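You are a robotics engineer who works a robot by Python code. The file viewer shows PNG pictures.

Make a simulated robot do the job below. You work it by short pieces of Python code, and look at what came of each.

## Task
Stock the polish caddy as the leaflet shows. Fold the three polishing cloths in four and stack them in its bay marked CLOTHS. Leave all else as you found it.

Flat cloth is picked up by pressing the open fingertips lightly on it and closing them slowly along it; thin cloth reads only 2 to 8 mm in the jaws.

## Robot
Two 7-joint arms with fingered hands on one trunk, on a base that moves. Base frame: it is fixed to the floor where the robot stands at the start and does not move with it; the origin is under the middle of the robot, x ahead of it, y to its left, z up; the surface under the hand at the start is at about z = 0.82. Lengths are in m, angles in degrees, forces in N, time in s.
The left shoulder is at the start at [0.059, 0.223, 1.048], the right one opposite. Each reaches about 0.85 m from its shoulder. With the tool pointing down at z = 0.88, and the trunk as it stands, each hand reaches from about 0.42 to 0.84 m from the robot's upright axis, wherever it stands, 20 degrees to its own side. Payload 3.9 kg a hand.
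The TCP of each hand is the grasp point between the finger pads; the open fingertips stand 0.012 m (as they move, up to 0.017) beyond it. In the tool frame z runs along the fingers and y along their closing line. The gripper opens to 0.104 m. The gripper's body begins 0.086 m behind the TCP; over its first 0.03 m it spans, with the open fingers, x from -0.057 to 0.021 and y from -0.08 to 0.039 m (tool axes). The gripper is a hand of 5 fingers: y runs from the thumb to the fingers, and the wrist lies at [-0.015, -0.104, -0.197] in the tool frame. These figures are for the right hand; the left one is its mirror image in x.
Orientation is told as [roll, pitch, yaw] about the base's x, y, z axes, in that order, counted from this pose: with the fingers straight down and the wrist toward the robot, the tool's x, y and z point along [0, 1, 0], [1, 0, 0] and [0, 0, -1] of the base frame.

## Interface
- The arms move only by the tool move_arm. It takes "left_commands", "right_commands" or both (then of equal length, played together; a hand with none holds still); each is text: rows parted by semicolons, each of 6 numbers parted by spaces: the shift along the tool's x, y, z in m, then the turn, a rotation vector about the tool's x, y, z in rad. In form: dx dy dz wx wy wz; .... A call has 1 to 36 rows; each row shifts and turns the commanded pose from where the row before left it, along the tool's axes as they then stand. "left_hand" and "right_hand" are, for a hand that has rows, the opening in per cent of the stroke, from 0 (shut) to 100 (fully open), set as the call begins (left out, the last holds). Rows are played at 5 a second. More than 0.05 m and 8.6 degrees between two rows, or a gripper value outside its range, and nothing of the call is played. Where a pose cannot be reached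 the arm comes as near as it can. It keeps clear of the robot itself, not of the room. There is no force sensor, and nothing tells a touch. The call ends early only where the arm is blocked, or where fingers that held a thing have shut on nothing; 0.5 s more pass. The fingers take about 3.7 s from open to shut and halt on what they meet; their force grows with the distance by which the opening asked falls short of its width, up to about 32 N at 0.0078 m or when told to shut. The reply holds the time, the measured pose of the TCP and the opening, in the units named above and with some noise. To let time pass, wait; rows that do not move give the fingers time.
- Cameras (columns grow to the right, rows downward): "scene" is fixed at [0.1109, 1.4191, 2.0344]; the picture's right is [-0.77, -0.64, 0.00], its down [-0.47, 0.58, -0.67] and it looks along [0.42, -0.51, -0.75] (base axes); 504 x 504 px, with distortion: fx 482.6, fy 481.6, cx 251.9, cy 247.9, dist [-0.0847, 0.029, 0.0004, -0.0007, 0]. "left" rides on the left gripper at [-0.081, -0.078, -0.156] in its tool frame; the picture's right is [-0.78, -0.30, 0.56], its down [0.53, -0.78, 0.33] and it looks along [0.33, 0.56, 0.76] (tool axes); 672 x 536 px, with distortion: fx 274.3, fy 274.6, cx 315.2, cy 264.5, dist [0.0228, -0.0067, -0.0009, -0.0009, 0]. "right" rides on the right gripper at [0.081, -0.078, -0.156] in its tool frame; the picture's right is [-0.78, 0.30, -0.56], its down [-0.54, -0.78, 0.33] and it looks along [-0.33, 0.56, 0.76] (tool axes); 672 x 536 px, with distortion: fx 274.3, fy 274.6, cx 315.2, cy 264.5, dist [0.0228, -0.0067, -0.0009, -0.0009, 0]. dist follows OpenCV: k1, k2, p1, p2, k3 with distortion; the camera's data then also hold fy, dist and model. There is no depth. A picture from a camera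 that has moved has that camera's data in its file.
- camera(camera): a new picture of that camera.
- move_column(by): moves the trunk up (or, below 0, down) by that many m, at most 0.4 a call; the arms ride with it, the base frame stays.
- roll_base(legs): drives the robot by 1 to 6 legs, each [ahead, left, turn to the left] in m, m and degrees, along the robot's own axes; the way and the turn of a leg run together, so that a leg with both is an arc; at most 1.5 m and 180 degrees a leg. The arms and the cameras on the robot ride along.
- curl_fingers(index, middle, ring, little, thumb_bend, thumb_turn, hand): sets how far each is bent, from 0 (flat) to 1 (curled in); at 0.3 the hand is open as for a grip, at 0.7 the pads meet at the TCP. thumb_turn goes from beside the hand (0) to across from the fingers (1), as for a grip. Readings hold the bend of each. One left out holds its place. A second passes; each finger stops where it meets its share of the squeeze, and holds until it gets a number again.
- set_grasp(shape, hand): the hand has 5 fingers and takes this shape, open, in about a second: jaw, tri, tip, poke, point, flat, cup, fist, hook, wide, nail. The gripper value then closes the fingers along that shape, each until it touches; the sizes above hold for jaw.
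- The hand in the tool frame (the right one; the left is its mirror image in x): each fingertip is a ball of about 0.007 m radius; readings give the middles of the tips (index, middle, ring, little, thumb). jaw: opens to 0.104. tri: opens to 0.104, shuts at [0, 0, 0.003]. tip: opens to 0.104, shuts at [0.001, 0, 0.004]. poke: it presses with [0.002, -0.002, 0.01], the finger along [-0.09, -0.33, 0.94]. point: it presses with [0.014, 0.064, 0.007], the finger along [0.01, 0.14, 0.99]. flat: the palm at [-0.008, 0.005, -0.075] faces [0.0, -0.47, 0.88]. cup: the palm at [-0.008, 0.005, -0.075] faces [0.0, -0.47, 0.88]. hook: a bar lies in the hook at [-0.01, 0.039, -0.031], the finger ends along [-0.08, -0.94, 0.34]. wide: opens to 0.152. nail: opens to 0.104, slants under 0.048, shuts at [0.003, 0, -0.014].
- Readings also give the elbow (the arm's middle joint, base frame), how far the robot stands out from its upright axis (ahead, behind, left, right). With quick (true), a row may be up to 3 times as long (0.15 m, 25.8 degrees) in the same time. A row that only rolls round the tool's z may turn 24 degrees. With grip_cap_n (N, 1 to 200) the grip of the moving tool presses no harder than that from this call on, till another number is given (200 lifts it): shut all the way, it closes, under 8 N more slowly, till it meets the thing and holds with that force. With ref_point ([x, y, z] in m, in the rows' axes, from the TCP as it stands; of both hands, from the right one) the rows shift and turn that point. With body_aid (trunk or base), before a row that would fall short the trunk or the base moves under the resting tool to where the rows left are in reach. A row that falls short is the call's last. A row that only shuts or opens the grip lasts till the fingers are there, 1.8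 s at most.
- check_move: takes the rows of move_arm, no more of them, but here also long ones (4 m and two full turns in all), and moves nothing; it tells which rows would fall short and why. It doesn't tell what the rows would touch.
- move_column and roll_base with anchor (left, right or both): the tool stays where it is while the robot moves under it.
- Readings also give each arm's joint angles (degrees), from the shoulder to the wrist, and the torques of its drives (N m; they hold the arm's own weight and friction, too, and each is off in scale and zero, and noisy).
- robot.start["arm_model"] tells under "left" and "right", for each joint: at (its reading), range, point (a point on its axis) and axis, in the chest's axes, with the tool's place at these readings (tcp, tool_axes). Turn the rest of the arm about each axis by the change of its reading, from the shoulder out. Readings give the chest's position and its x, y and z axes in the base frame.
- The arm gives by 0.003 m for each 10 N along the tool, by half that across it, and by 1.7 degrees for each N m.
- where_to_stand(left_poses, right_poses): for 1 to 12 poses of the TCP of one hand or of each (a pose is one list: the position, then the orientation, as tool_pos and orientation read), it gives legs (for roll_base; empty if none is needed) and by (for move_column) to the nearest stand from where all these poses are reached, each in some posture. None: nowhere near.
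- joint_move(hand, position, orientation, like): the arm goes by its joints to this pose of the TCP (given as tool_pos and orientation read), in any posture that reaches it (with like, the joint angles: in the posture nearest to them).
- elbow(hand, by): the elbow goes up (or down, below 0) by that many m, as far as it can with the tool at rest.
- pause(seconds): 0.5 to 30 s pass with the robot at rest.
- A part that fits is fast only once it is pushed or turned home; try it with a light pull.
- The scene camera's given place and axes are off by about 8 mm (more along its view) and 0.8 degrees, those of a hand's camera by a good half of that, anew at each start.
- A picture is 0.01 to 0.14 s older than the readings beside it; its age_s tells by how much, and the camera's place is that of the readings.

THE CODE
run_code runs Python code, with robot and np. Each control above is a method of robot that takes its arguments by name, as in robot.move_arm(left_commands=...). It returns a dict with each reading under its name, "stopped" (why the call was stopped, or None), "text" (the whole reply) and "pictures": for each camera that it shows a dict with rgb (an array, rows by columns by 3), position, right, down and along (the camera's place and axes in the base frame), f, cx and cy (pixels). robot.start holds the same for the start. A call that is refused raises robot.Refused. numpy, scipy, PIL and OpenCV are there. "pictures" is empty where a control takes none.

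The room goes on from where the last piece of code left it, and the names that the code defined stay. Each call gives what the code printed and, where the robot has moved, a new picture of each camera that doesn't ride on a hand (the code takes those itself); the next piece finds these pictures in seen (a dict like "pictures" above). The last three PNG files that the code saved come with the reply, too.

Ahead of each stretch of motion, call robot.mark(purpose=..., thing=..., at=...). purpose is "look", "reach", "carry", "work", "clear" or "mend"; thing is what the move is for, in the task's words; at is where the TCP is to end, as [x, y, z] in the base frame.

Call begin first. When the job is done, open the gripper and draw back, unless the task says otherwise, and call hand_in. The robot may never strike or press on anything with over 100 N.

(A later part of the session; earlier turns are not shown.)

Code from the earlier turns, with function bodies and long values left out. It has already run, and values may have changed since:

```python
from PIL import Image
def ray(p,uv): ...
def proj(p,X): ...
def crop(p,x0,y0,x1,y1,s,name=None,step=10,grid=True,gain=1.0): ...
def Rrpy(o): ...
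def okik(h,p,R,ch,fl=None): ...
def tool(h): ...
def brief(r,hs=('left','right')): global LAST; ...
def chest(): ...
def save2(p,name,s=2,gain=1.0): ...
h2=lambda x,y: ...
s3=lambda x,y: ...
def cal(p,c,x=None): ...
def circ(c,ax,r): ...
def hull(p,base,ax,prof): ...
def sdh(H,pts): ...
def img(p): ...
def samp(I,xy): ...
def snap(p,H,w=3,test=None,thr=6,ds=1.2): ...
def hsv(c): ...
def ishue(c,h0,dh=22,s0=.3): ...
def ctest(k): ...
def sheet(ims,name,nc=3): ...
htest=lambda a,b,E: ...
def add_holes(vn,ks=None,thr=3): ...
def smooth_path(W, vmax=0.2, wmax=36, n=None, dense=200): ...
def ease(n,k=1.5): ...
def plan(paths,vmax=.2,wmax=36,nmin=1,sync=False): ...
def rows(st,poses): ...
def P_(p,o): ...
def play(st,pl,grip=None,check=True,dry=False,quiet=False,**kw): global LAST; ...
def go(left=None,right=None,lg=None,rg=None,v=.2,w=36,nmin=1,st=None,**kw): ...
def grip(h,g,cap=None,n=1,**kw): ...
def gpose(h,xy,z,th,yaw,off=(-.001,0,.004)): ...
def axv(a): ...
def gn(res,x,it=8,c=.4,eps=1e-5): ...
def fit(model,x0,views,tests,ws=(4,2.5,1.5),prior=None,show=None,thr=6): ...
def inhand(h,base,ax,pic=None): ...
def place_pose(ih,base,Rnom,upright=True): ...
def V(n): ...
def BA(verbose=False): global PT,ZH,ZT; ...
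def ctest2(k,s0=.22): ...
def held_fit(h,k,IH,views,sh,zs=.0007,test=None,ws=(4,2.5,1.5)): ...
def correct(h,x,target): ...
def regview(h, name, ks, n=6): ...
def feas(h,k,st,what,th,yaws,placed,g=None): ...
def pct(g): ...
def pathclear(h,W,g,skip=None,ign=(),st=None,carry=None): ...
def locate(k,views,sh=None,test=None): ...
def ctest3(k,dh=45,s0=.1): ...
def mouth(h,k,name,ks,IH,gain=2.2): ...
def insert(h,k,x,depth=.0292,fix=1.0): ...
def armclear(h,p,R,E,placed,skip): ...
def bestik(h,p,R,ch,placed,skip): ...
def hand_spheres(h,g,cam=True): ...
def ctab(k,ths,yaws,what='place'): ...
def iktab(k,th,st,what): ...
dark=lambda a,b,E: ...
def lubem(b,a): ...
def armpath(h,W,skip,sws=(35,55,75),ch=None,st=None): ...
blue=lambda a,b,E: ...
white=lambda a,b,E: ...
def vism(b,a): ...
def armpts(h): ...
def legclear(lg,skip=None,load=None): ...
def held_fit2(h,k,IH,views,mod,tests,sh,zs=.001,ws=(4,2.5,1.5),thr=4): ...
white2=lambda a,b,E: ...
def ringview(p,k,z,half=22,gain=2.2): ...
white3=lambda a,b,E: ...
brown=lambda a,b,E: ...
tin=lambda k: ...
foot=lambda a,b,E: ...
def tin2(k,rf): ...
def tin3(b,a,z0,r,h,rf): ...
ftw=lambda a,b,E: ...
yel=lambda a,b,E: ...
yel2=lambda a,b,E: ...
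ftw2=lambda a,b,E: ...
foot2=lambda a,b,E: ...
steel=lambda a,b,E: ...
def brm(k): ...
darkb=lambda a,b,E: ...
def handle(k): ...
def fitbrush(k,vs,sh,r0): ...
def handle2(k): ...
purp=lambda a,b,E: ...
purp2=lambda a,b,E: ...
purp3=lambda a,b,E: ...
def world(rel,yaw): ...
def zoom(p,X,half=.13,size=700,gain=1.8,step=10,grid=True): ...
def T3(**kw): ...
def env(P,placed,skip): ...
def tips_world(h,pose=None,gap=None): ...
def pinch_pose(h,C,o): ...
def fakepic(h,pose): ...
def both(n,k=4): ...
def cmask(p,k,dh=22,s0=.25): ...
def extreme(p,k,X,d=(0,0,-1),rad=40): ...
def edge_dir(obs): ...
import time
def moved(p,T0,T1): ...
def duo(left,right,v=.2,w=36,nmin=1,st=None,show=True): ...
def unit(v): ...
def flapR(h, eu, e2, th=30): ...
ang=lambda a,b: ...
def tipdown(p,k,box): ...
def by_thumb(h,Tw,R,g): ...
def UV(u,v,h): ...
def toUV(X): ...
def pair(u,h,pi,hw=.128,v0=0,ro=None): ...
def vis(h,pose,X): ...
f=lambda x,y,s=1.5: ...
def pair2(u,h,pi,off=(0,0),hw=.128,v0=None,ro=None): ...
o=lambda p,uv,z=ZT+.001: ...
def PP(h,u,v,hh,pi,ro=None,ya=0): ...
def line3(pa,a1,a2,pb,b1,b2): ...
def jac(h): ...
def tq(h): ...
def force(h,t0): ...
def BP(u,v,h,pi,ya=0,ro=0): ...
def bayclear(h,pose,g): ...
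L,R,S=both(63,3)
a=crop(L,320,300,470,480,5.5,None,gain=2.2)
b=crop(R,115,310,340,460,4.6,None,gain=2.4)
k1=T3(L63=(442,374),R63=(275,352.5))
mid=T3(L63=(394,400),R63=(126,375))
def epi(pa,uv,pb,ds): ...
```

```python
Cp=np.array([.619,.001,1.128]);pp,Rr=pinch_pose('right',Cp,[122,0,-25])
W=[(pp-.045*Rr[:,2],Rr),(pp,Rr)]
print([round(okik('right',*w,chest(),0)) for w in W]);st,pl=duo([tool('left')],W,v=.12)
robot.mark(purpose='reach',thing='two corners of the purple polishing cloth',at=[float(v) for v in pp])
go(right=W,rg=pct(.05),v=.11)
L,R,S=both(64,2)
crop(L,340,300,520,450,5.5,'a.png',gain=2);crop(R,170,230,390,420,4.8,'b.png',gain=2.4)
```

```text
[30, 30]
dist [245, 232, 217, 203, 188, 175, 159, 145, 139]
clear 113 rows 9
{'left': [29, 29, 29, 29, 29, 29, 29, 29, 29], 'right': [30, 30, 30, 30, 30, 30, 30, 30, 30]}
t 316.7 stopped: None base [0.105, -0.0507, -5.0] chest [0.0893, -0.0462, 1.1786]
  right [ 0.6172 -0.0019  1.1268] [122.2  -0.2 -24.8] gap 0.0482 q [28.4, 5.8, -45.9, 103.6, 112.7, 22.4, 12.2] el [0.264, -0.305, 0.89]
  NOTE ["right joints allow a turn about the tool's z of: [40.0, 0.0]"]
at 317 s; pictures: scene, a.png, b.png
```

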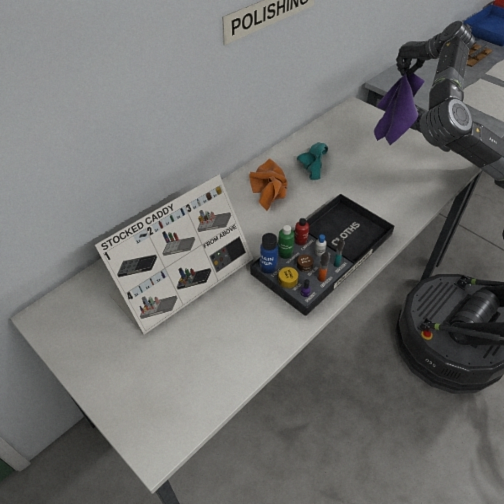

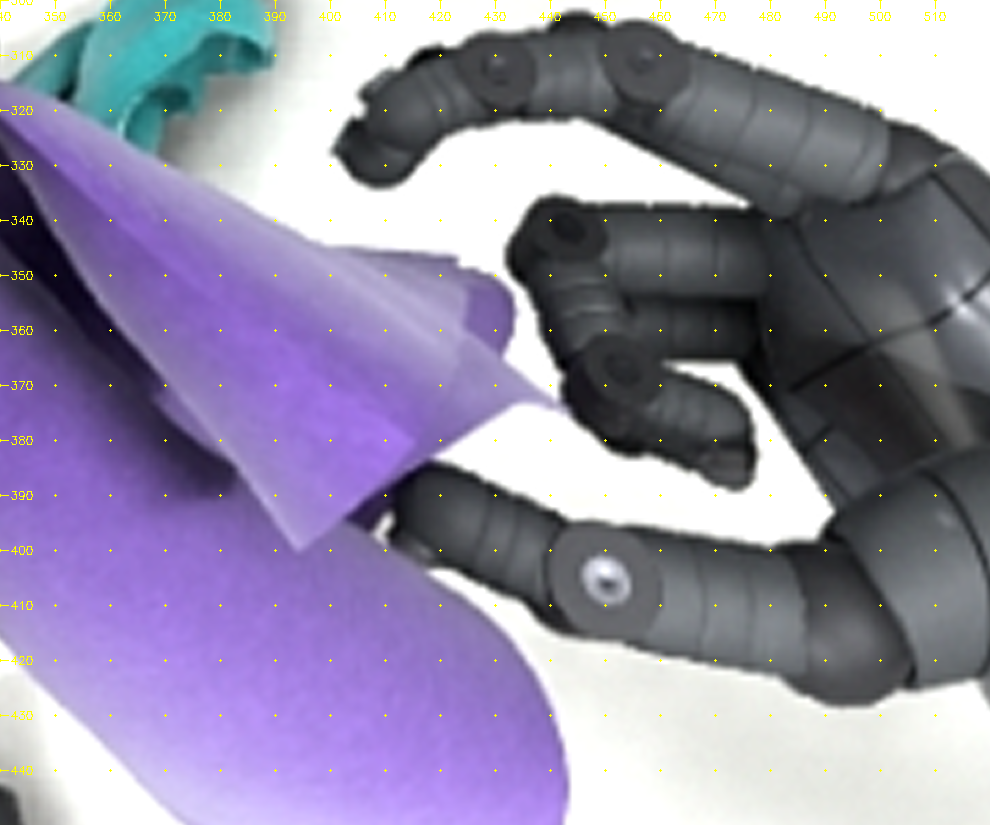

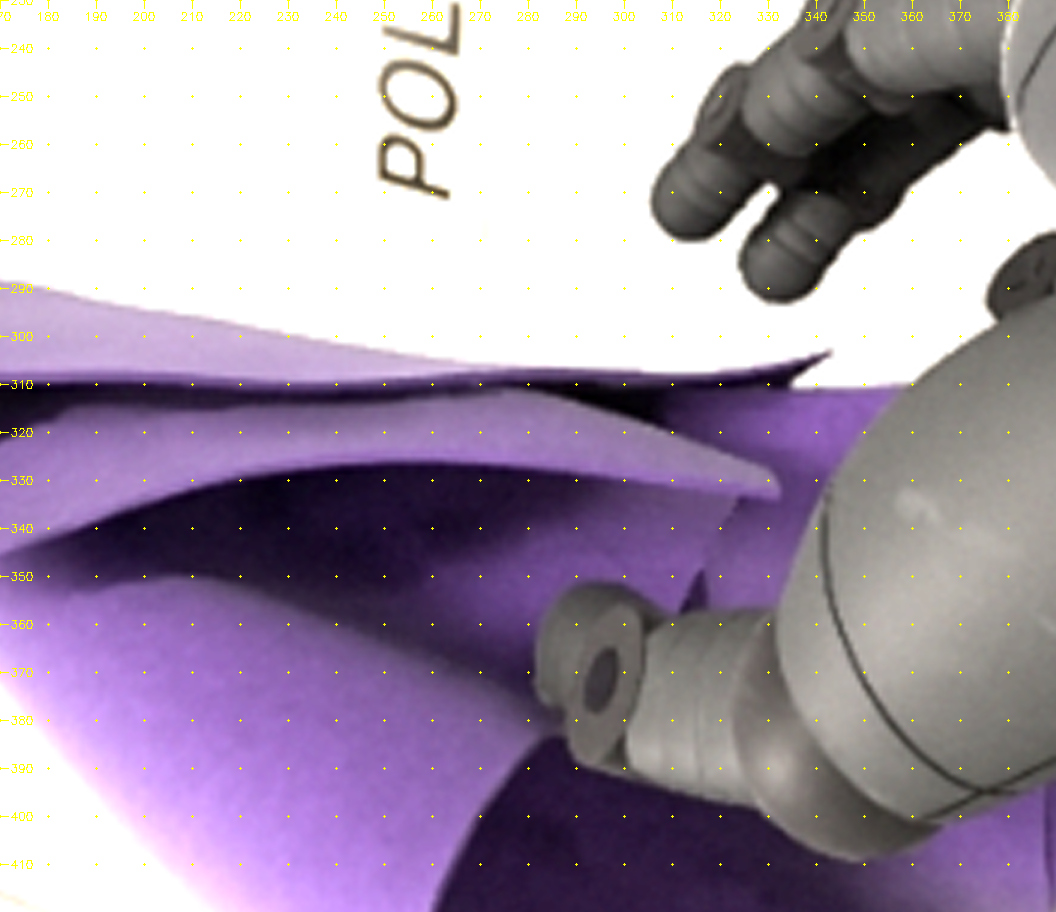

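```python
def intool(h,X): p,R_=tool(h);return ((np.array(X)-p)@R_).round(4)
print(intool('right',T3(L64=(423.3,346.7),R64=(343.3,303.3))),intool('right',T3(L64=(444,375),R64=(332.5,333.5))))
grip('right',pct(.013))
L,R,S=both(65,2)
crop(L,360,310,500,420,7,'a.png',gain=2);crop(R,220,250,380,390,6.5,'b.png',gain=2.4)
```

```text
[ 0.6291 -0.0091  1.1095] [[-0.1, 0.3], [0.0, -0.5]]
[ 0.5967 -0.0109  1.1107] [[-0.1, 0.5], [0.1, -0.8]]
[-0.0139  0.0137 -0.0105] [-0.0046 -0.0149 -0.0227]
t 318.2 stopped: None base [0.105, -0.0507, -5.0] chest [0.0893, -0.0461, 1.1786]
  right [ 0.6172 -0.0019  1.1267] [122.2  -0.2 -24.8] gap 0.0098 q [28.4, 5.8, -45.9, 103.6, 112.6, 22.4, 12.2] el [0.264, -0.305, 0.89]
  NOTE ["right joints allow a turn about the tool's z of: [40.0, 0.0]"]
  tips [[0.0077, 0.0091, 0.003], [-0.0091, 0.0079, 0.0023], [-0.0256, -0.0079, -0.0606], [-0.0354, -0.0086, -0.0674], [0.0009, -0.0054, -0.0004]] bend [0.7, 0.7, 0.99, 1.0, 0.67, 1.0]
at 320 s; pictures: scene, a.png, b.png
```

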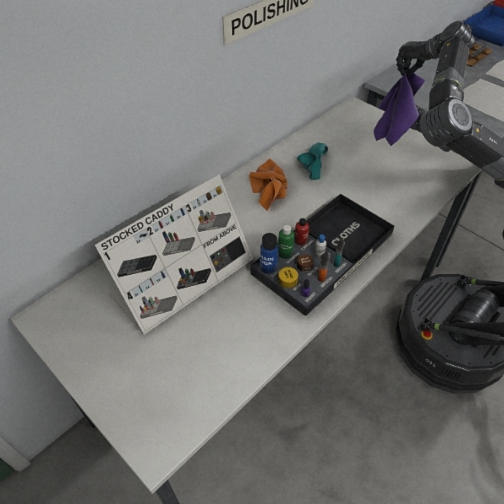

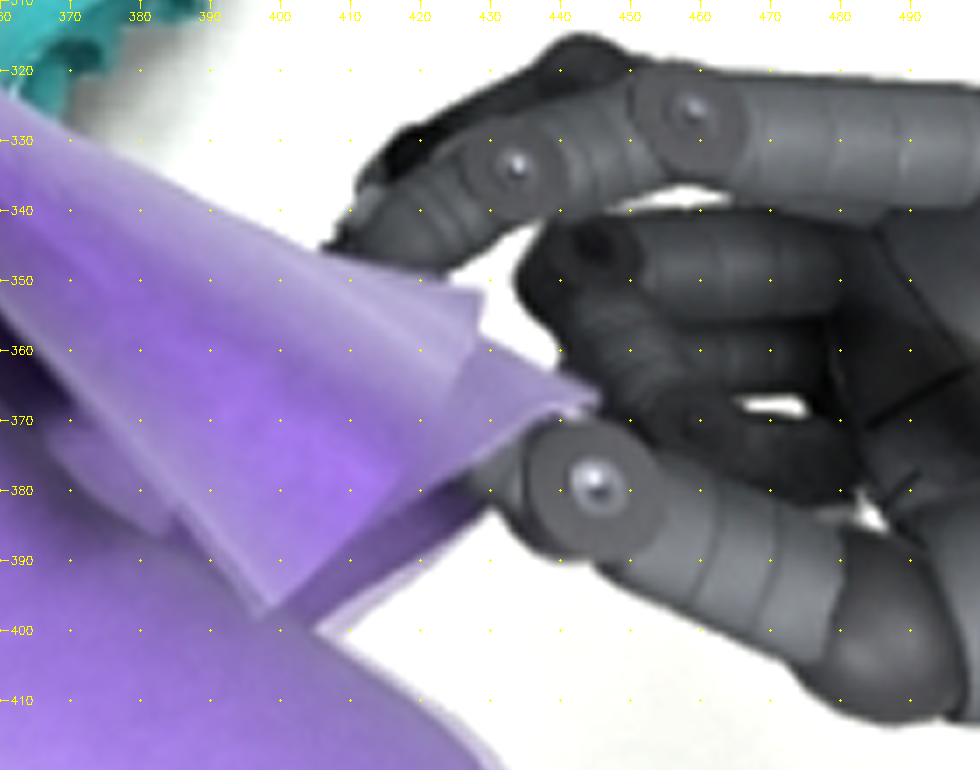

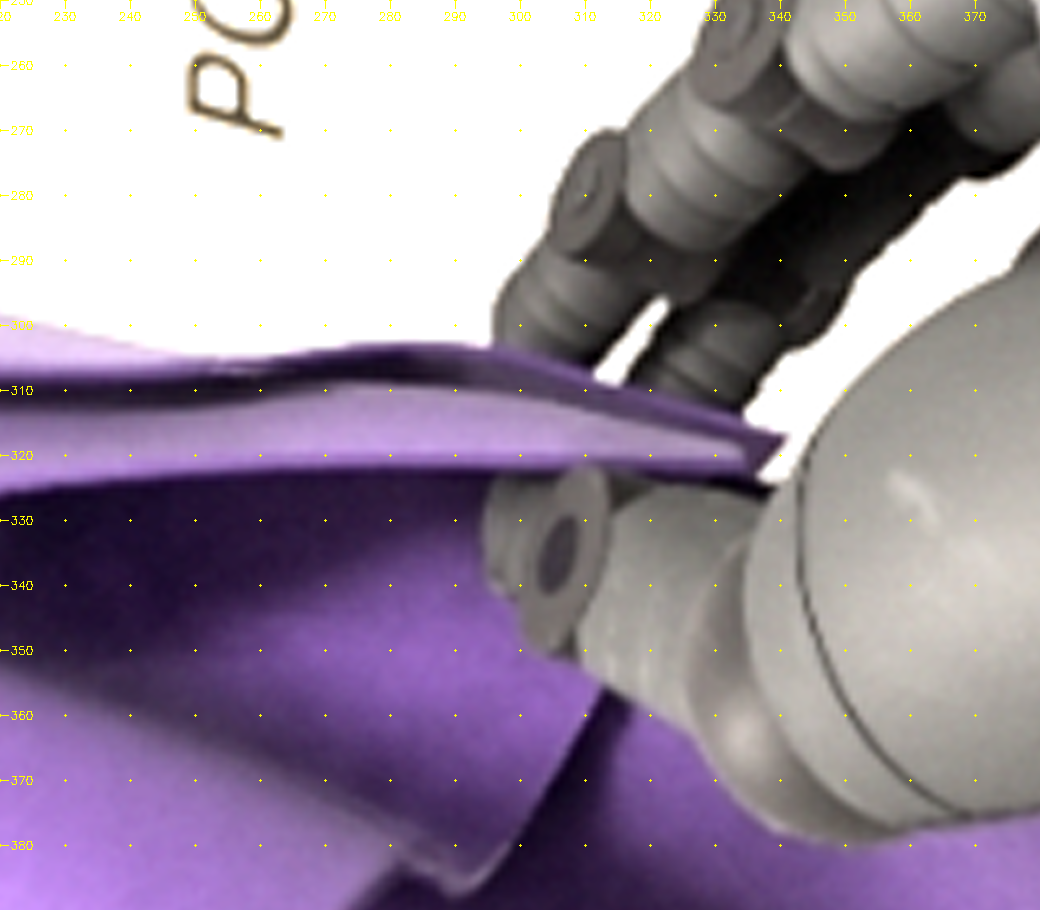

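```python
r=robot.move_arm(right_commands='0 0 0.004 0 0 0;0 0 0 0 0 0');brief(r,('right',))
grip('right',0,cap=20)
L,R,S=both(66,2)
crop(L,360,310,500,420,7,'a.png',gain=2);crop(R,220,250,380,390,6.5,'b.png',gain=2.4)
```

```text
t 321.3 stopped: None base [0.105, -0.0507, -5.0] chest [0.0894, -0.046, 1.1786]
  right [0.6188 0.001  1.1291] [122.2  -0.2 -24.8] gap 0.0041 q [29.0, 5.4, -46.1, 103.2, 113.2, 22.6, 11.7] el [0.267, -0.303, 0.892]
  NOTE ["right joints allow a turn about the tool's z of: [40.0, 0.0]"]
t 322.9 stopped: None base [0.105, -0.0507, -5.0] chest [0.0893, -0.0461, 1.1786]
  right [0.6189 0.0008 1.1289] [122.2  -0.2 -24.8] gap 0.0011 q [29.0, 5.4, -46.1, 103.2, 113.2, 22.7, 11.7] el [0.267, -0.303, 0.892]
  NOTE ["right joints allow a turn about the tool's z of: [40.0, 0.0]"]
  tips [[0.0096, 0.0063, 0.0043], [-0.0095, 0.0056, 0.0034], [-0.0248, -0.0068, -0.0618], [-0.0361, -0.0073, -0.0681], [0.0012, -0.0051, 0.0015]] bend [0.7, 0.71, 1.0, 1.0, 0.69, 1.0]
at 324 s; pictures: scene, a.png, b.png
```

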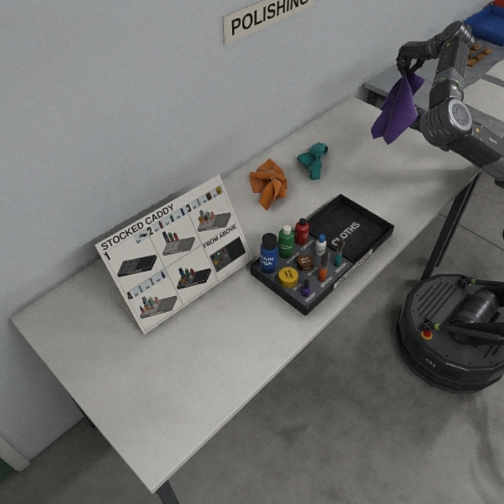

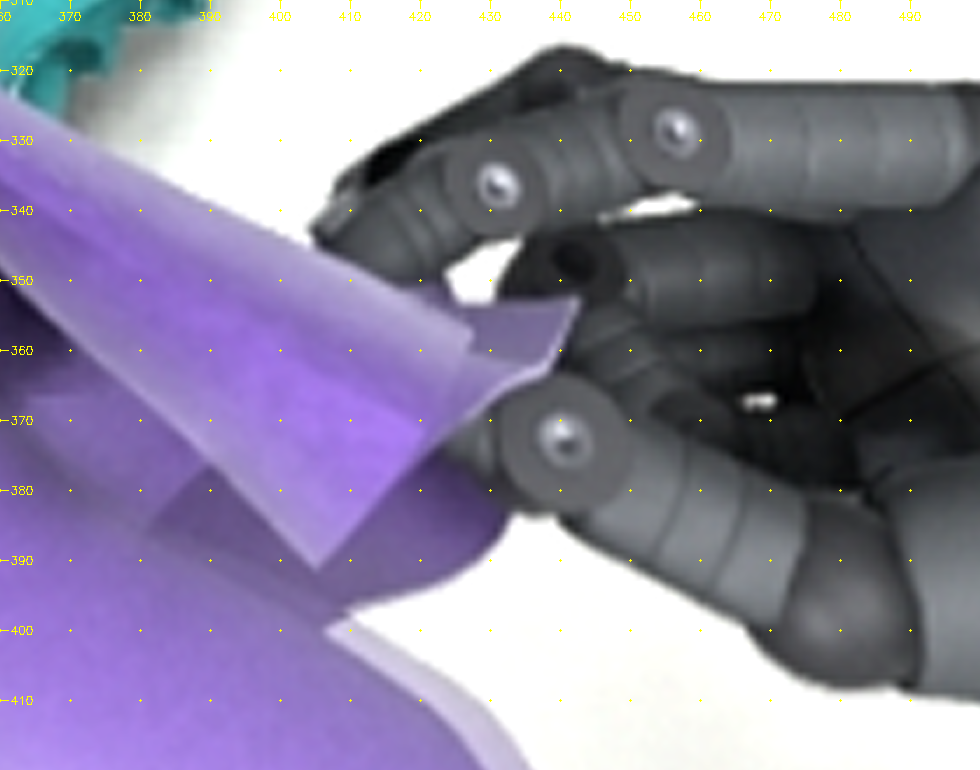

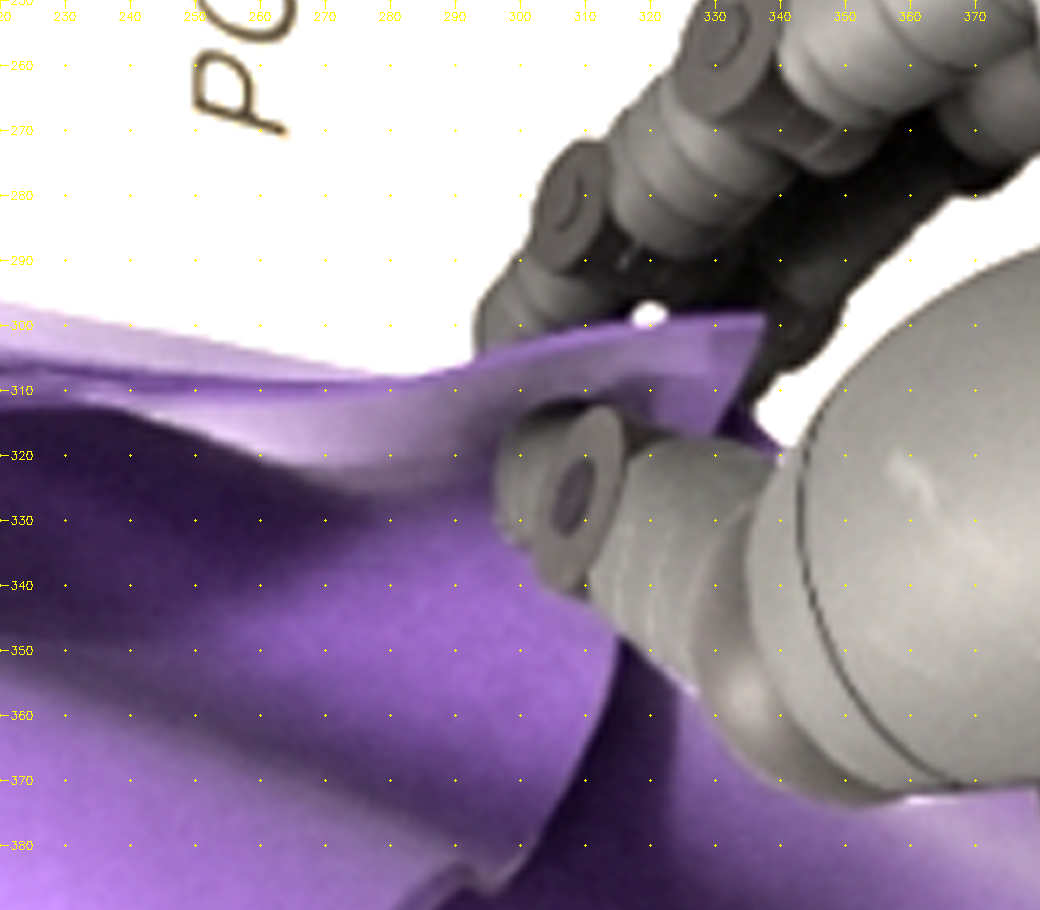

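```python
Wl=[((.612,.055,1.205),[-45,-6,-5]),((.603,.035,1.125),[-85,0,-5])]
Wr=[((.610,-.058,1.147),[75,-4,-15]),((.595,-.078,1.183),[25,-8,-5])]
st,pl=duo(Wl,Wr,w=36)
c=robot.check_move(**{h+'_commands':rows(st[h],pl[h]) for h in pl});print(c['text'][:200])
if 'every row is in reach' in c['text']:
    robot.mark(purpose='work',thing='purple polishing cloth (first fold, in the air)',at=[.595,-.078,1.183])
    play(st,pl)
    time.sleep(1.5)
    L,R,S=both(67,1)
    save2(L,'a.png',1.5);save2(R,'b.png',1.5);crop(S,340,40,480,200,6,'c.png',gain=1.5)
```

```text
dist [134, 132, 131, 130, 130, 130, 129, 127, 125, 124, 123, 122, 123, 124, 126, 127]
clear 94 rows 16
{'left': [30, 30, 30, 30, 30, 30, 30, 30, 30, 30, 30, 30, 30, 30, 30, 30], 'right': [30, 30, 24, 18, 27, 25, 25, 25, 25, 26, 27, 29, 30, 30, 30, 30]}
right hand would fall short: row 11, 12, 13, 14, 15 (row 11: joint 3, 5 at its end (1 is at the shoulder); short by 0.007 m and 8.0 degrees; another posture of the arm reaches the last pose; with body
at 324 s; pictures: scene
```

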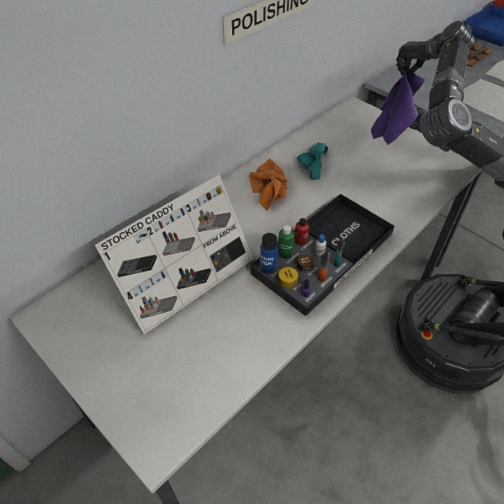

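```python
def tryduo(Wl,Wr,w=36,v=.2,show=False,nmin=1):
    st,pl=duo(Wl,Wr,w=w,v=v,show=show,nmin=nmin);c=robot.check_move(**{h+'_commands':rows(st[h],pl[h]) for h in pl})
    ok='every row is in reach' in c['text'];ds=[np.linalg.norm(a[0]-b[0]) for a,b in zip(pl['left'],pl['right'])]
    print('ok' if ok else c['text'][:170],'rows',len(ds),'dist',round(min(ds),3),round(max(ds),3));return (st,pl) if ok else None
for y1 in(-5,5):
  for y2 in(-5,10):
    Wl=[((.62,.0,1.255),[-15,-10,-5]),((.612,.035,1.2),[-50,-6,-5]),((.603,.015,1.125),[-85,0,-5])]
    Wr=[((.617,-.035,1.13),[120,0,y1]),((.610,-.08,1.147),[75,-4,y2]),((.595,-.098,1.183),[25,-8,-5])]
    print(y1,y2,end=' ');x=tryduo(Wl,Wr)
```

```text
-5 -5 right hand would fall short: row 14, 15, 16, 17 (row 14: joint 3, 5 at its end (1 is at the shoulder); short by 0.004 m and 4.0 degrees; another posture of the arm reache rows 18 dist 0.123 0.134
-5 10 ok rows 19 dist 0.124 0.134
5 -5 ok rows 20 dist 0.12 0.134
5 10 ok rows 20 dist 0.121 0.134
at 324 s; pictures: scene
```

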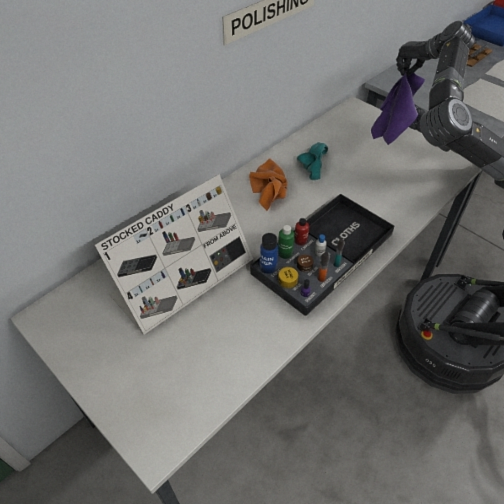

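```python
Wl=[((.62,.0,1.255),[-15,-10,-5]),((.612,.035,1.2),[-50,-6,-5]),((.603,.015,1.125),[-85,0,-5])]
Wr=[((.617,-.035,1.13),[120,0,5]),((.610,-.08,1.147),[75,-4,3]),((.595,-.098,1.183),[25,-8,-5])]
st,pl=tryduo(Wl,Wr,w=39)
robot.mark(purpose='work',thing='purple polishing cloth (first fold, in the air)',at=[.595,-.098,1.183])
play(st,pl)
time.sleep(1.5)
L,R,S=both(67,1)
save2(L,'a.png',1.5);save2(R,'b.png',1.5);crop(S,340,40,480,200,6,'c.png',gain=1.5)
```

```text
ok rows 18 dist 0.12 0.133
t 329.7 stopped: None base [0.105, -0.0507, -5.0] chest [0.0896, -0.0462, 1.1788]
  left [0.603  0.0147 1.1251] [-84.9  -0.4  -4.7] gap 0.0 q [68.9, 65.4, -71.4, 115.0, 121.0, -7.1, 45.8] el [0.316, 0.448, 1.123]
  right [ 0.595  -0.0956  1.1827] [25.  -7.9 -5.2] gap 0.0003 q [99.5, 31.1, -68.0, 109.7, 64.4, -81.2, 85.0] el [0.381, -0.451, 1.223]
  NOTE ["left joints allow a turn about the tool's z of: [200.0, -160.0]", "right joints allow a turn about the tool's z of: [140.0, -210.0]"]
at 330 s; pictures: scene, a.png, b.png, c.png
```

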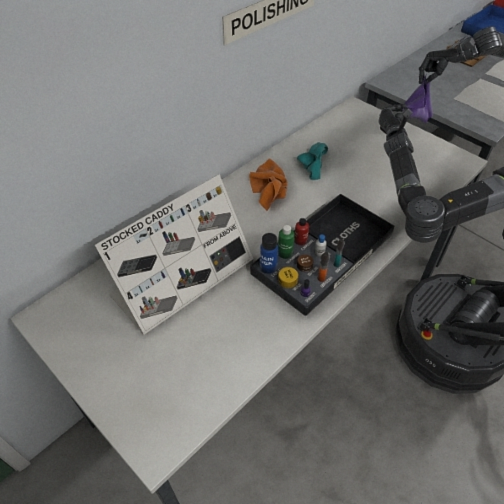

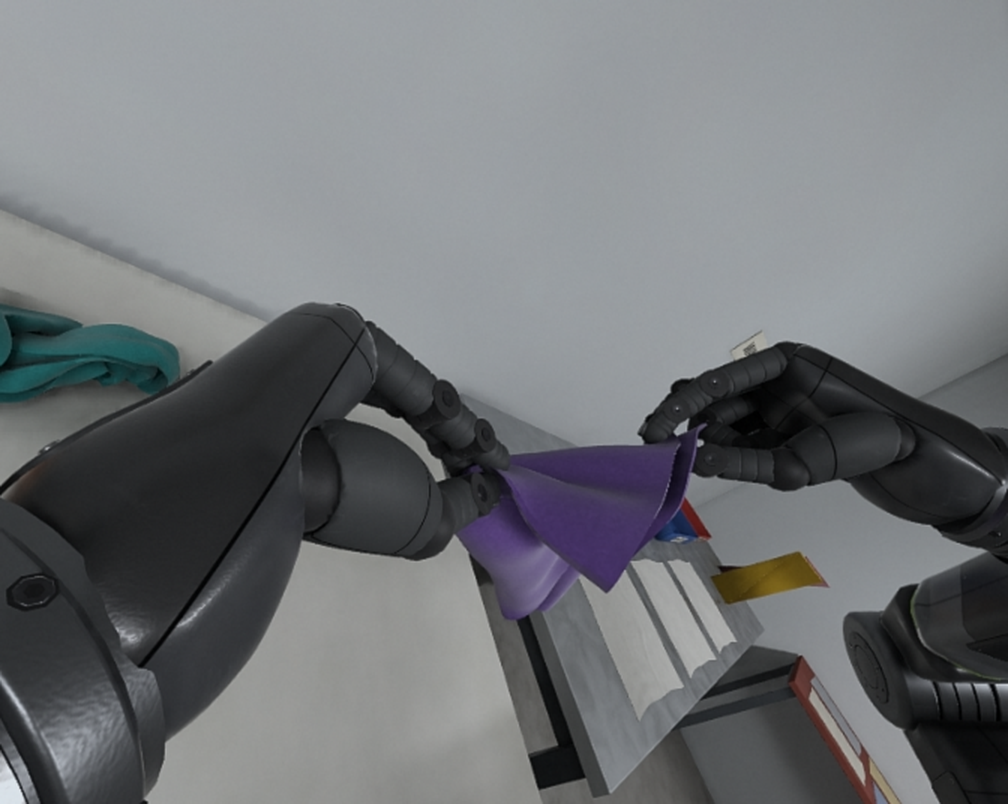

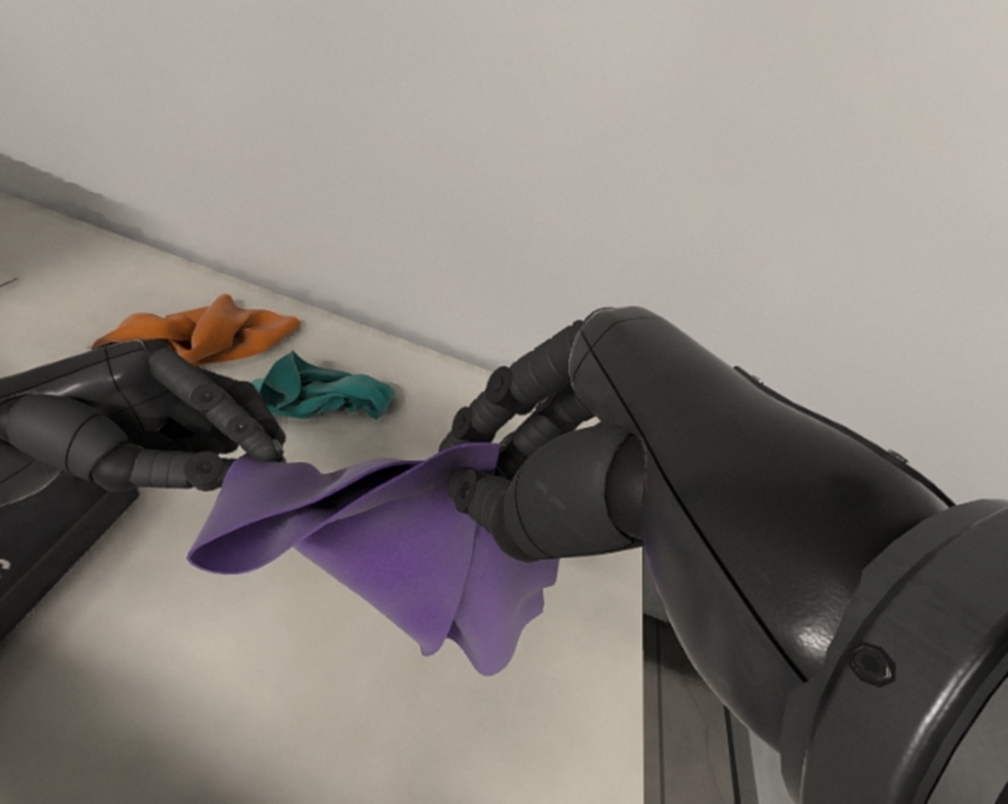

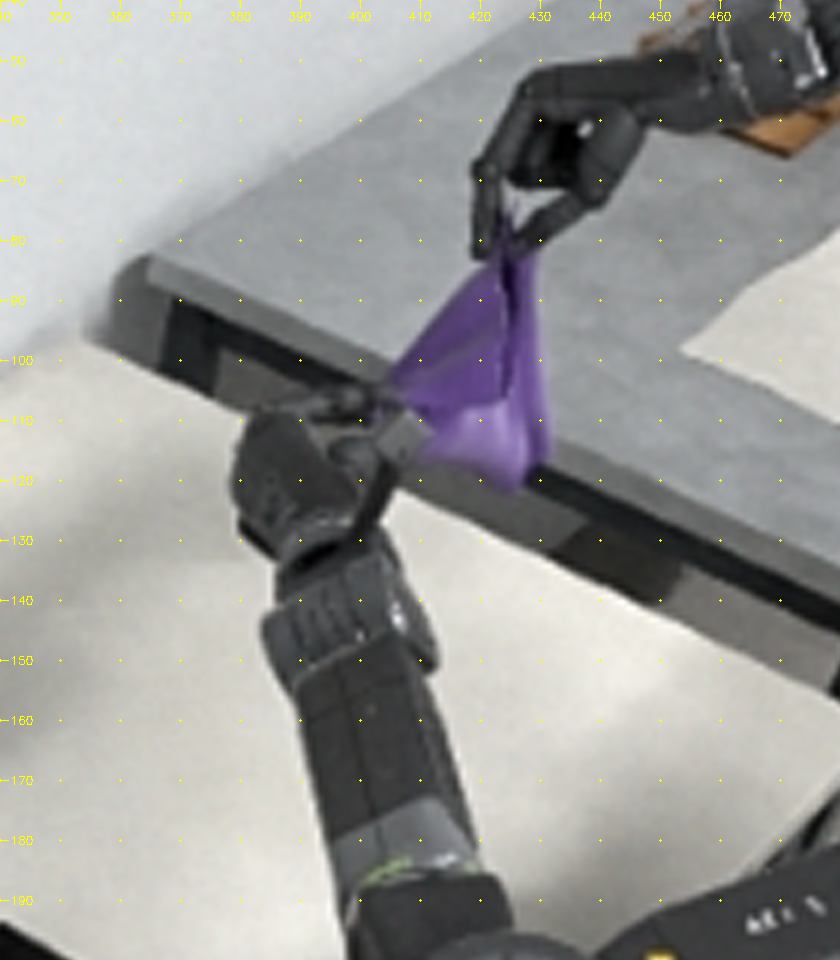

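```python
L,R,S=both(67,3)
crop(L,290,270,490,430,5,'a.png',gain=2.2);crop(R,110,270,390,470,4,'b.png',gain=2.2)
for a_,b_ in(((325,450),(425,122)),((286,437),(425,122)),((325,450),(431,117)),((286,437),(431,117))): print(T3(R67=a_,S67=b_))
print(T3(R67=(125,372),L67=(405,394)))
```

```text
[ 0.5579 -0.1556  1.0021] [[-0.1, -7.7], [1.7, 0.7]]
[ 0.5579 -0.1556  1.0021]
[ 0.5502 -0.1106  1.0308] [[0.1, -1.9], [0.4, 0.2]]
[ 0.5502 -0.1106  1.0308]
[ 0.5467 -0.1495  1.0344] [[-0.0, -0.7], [0.1, 0.1]]
[ 0.5467 -0.1495  1.0344]
[ 0.54   -0.1088  1.06  ] [[-0.4, 5.5], [-1.0, -0.5]]
[ 0.54   -0.1088  1.06  ]
[0.5392 0.0027 1.153 ] [[-0.7, 1.1], [-0.4, -1.3]]
[0.5392 0.0027 1.153 ]
at 330 s; pictures: a.png, b.png
```

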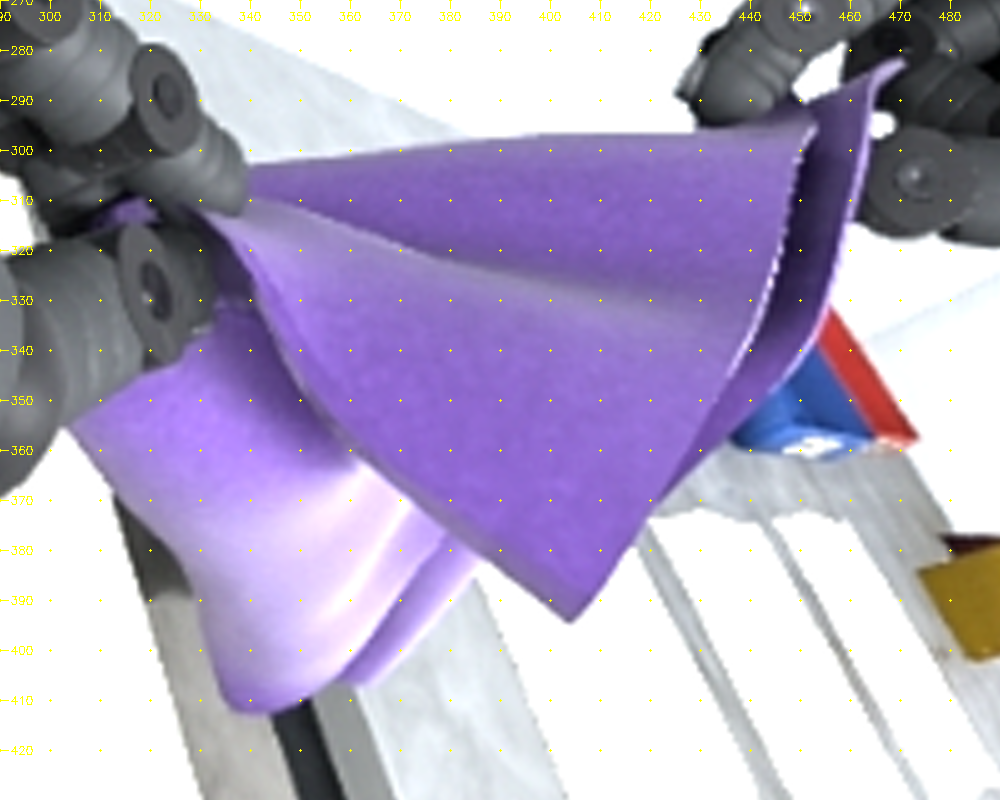

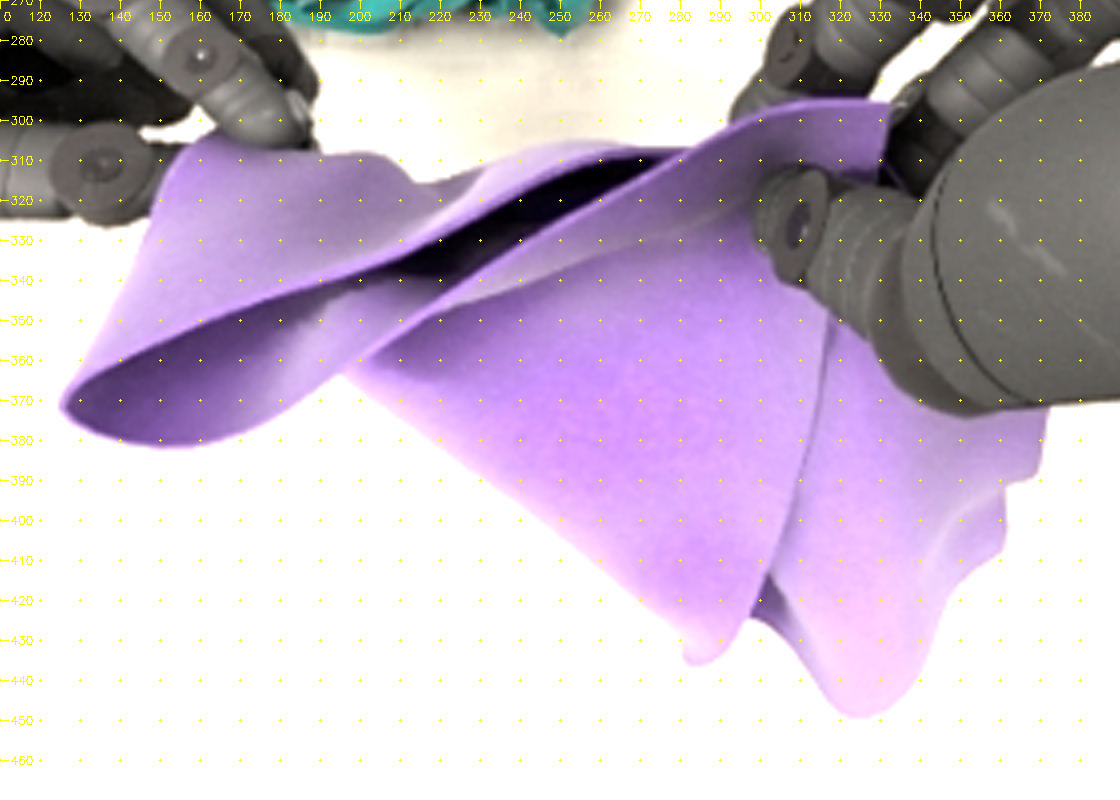

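```python
robot.mark(purpose='clear',thing='purple polishing cloth',at=[.60,.085,1.14])
grip('left',pct(.02))
go(left=[((.603,.05,1.128),[-82,0,-5]),((.60,.085,1.14),[-60,0,-5])],lg=pct(.05),v=.12)
time.sleep(1.5)
L,R,S=both(68,1)
save2(L,'a.png',1.5);save2(R,'b.png',1.5);crop(S,340,40,480,200,6,'c.png',gain=1.5)
```

```text
t 331.6 stopped: None base [0.105, -0.0507, -5.0] chest [0.0896, -0.0462, 1.1788]
  left [0.6029 0.0146 1.1249] [-84.9  -0.4  -4.7] gap 0.0195 q [69.0, 65.4, -71.6, 115.1, 120.9, -6.9, 45.9] el [0.316, 0.448, 1.124]
  NOTE ["left joints allow a turn about the tool's z of: [200.0, -160.0]"]
  tips [[-0.0091, 0.0175, 0.0044], [0.0085, 0.0168, 0.0036], [0.0246, -0.0068, -0.055], [0.0363, -0.008, -0.062], [0.0004, -0.0181, 0.0031]] bend [0.62, 0.62, 0.95, 0.97, 0.62, 1.0]
t 334.9 stopped: None base [0.105, -0.0507, -5.0] chest [0.0895, -0.046, 1.1786]
  left [0.6001 0.0837 1.1405] [-60.4   0.2  -5.1] gap 0.0477 q [84.3, 72.6, -71.6, 113.6, 105.6, -35.4, 56.9] el [0.289, 0.467, 1.168]
  NOTE ["left joints allow a turn about the tool's z of: [190.0, -160.0]"]
at 335 s; pictures: scene, a.png, b.png, c.png
```

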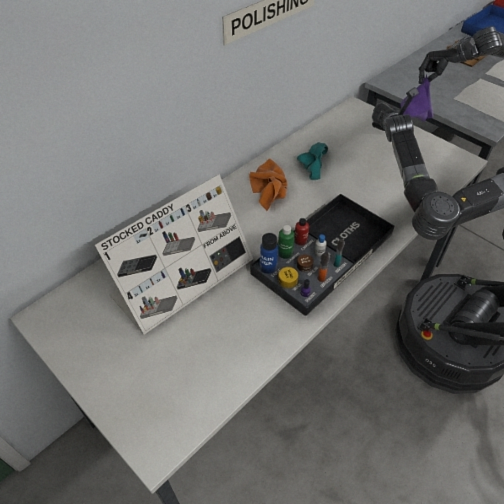

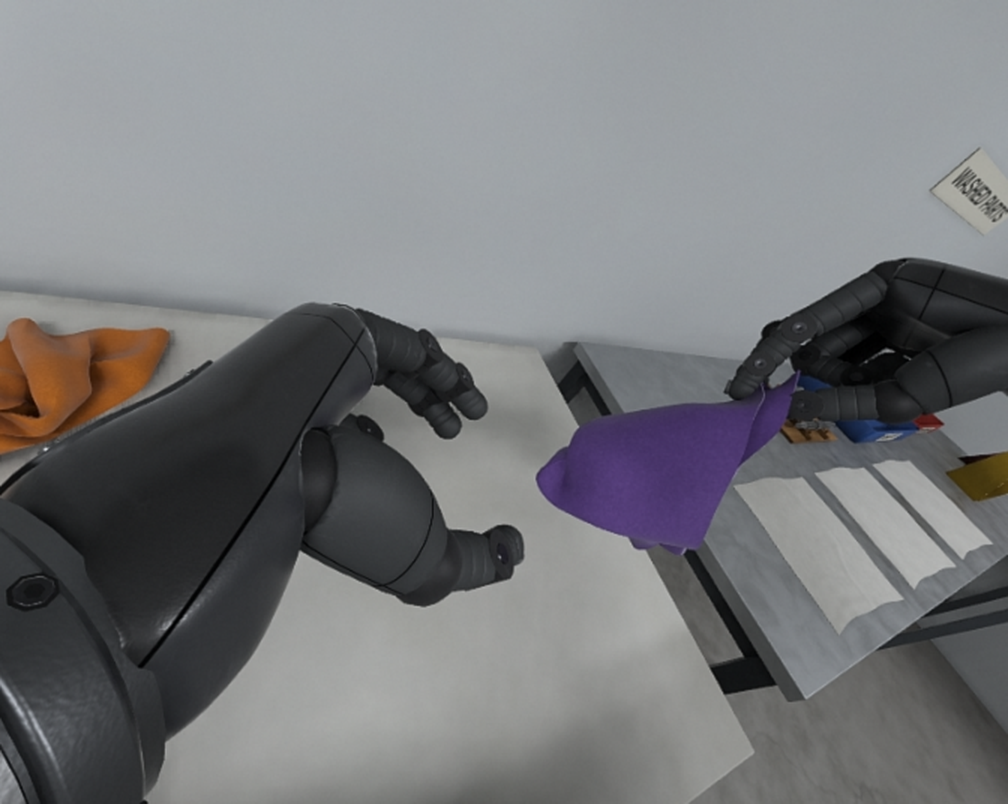

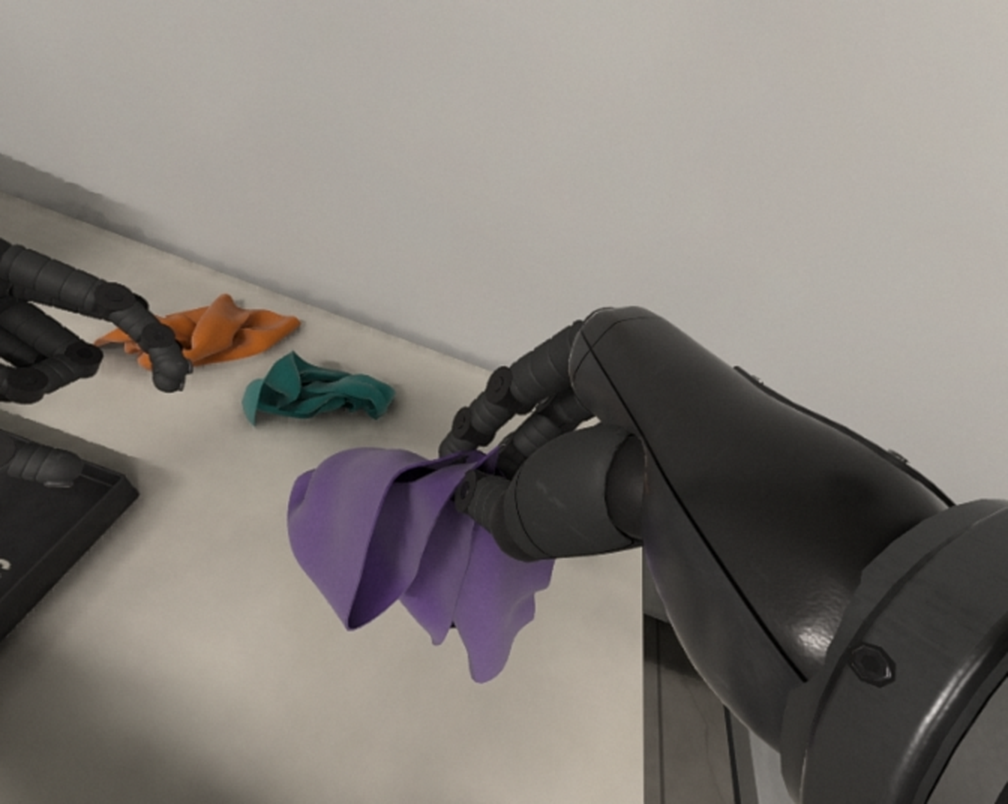

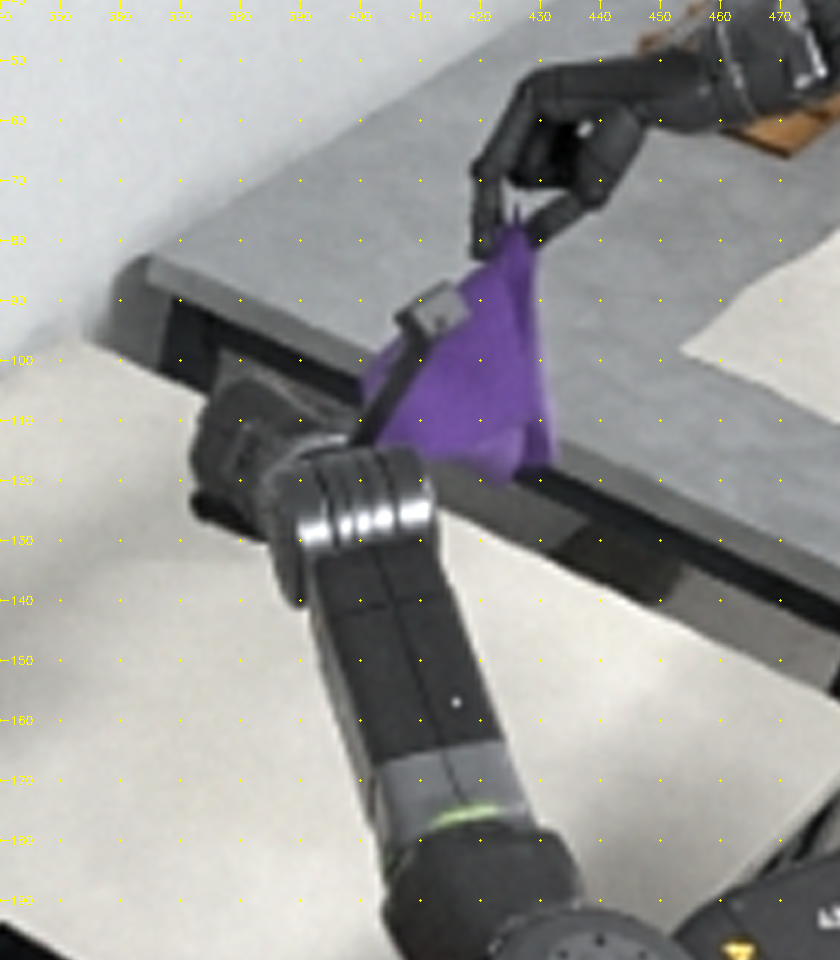

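```python
P64=(np.array([.6189,.0008,1.1289]),Rrpy([122.2,-.2,-24.8]))
for t in np.arange(.30,.46,.02):
    X=V('L64')['position']+t*ray(V('L64'),np.array([433.5,357.]))[0];print(round(t,2),X.round(3),((X-P64[0])@P64[1]).round(3),proj(V('R63'),X).round(),proj(V('R64'),X).round())
L,R,S=both(68,3)
crop(R,180,270,390,470,5,'a.png',gain=2.4);crop(V('R64'),150,270,450,536,3.6,'b.png',gain=2.4);crop(V('R66'),150,270,450,536,3.6,'c.png',gain=2.4)
```

```text
0.3 [ 0.613 -0.013  1.118] [-0.002  0.    -0.018] [263. 364.] [328. 310.]
0.32 [ 0.62  -0.012  1.099] [-0.02   0.006 -0.025] [282. 364.] [358. 313.]
0.34 [ 0.627 -0.011  1.08 ] [-0.037  0.012 -0.032] [300. 364.] [387. 316.]
0.36 [ 0.634 -0.01   1.061] [-0.055  0.018 -0.039] [318. 364.] [414. 319.]
0.38 [ 0.641 -0.009  1.043] [-0.073  0.024 -0.046] [335. 364.] [441. 322.]
0.4 [ 0.648 -0.009  1.024] [-0.091  0.03  -0.053] [351. 364.] [467. 324.]
0.42 [ 0.655 -0.008  1.005] [-0.109  0.036 -0.06 ] [368. 364.] [491. 327.]
0.44 [ 0.662 -0.007  0.986] [-0.126  0.042 -0.067] [383. 364.] [515. 329.]
0.46 [ 0.669 -0.006  0.968] [-0.144  0.048 -0.074] [398. 365.] [538. 332.]
at 335 s; pictures: a.png, b.png, c.png
```

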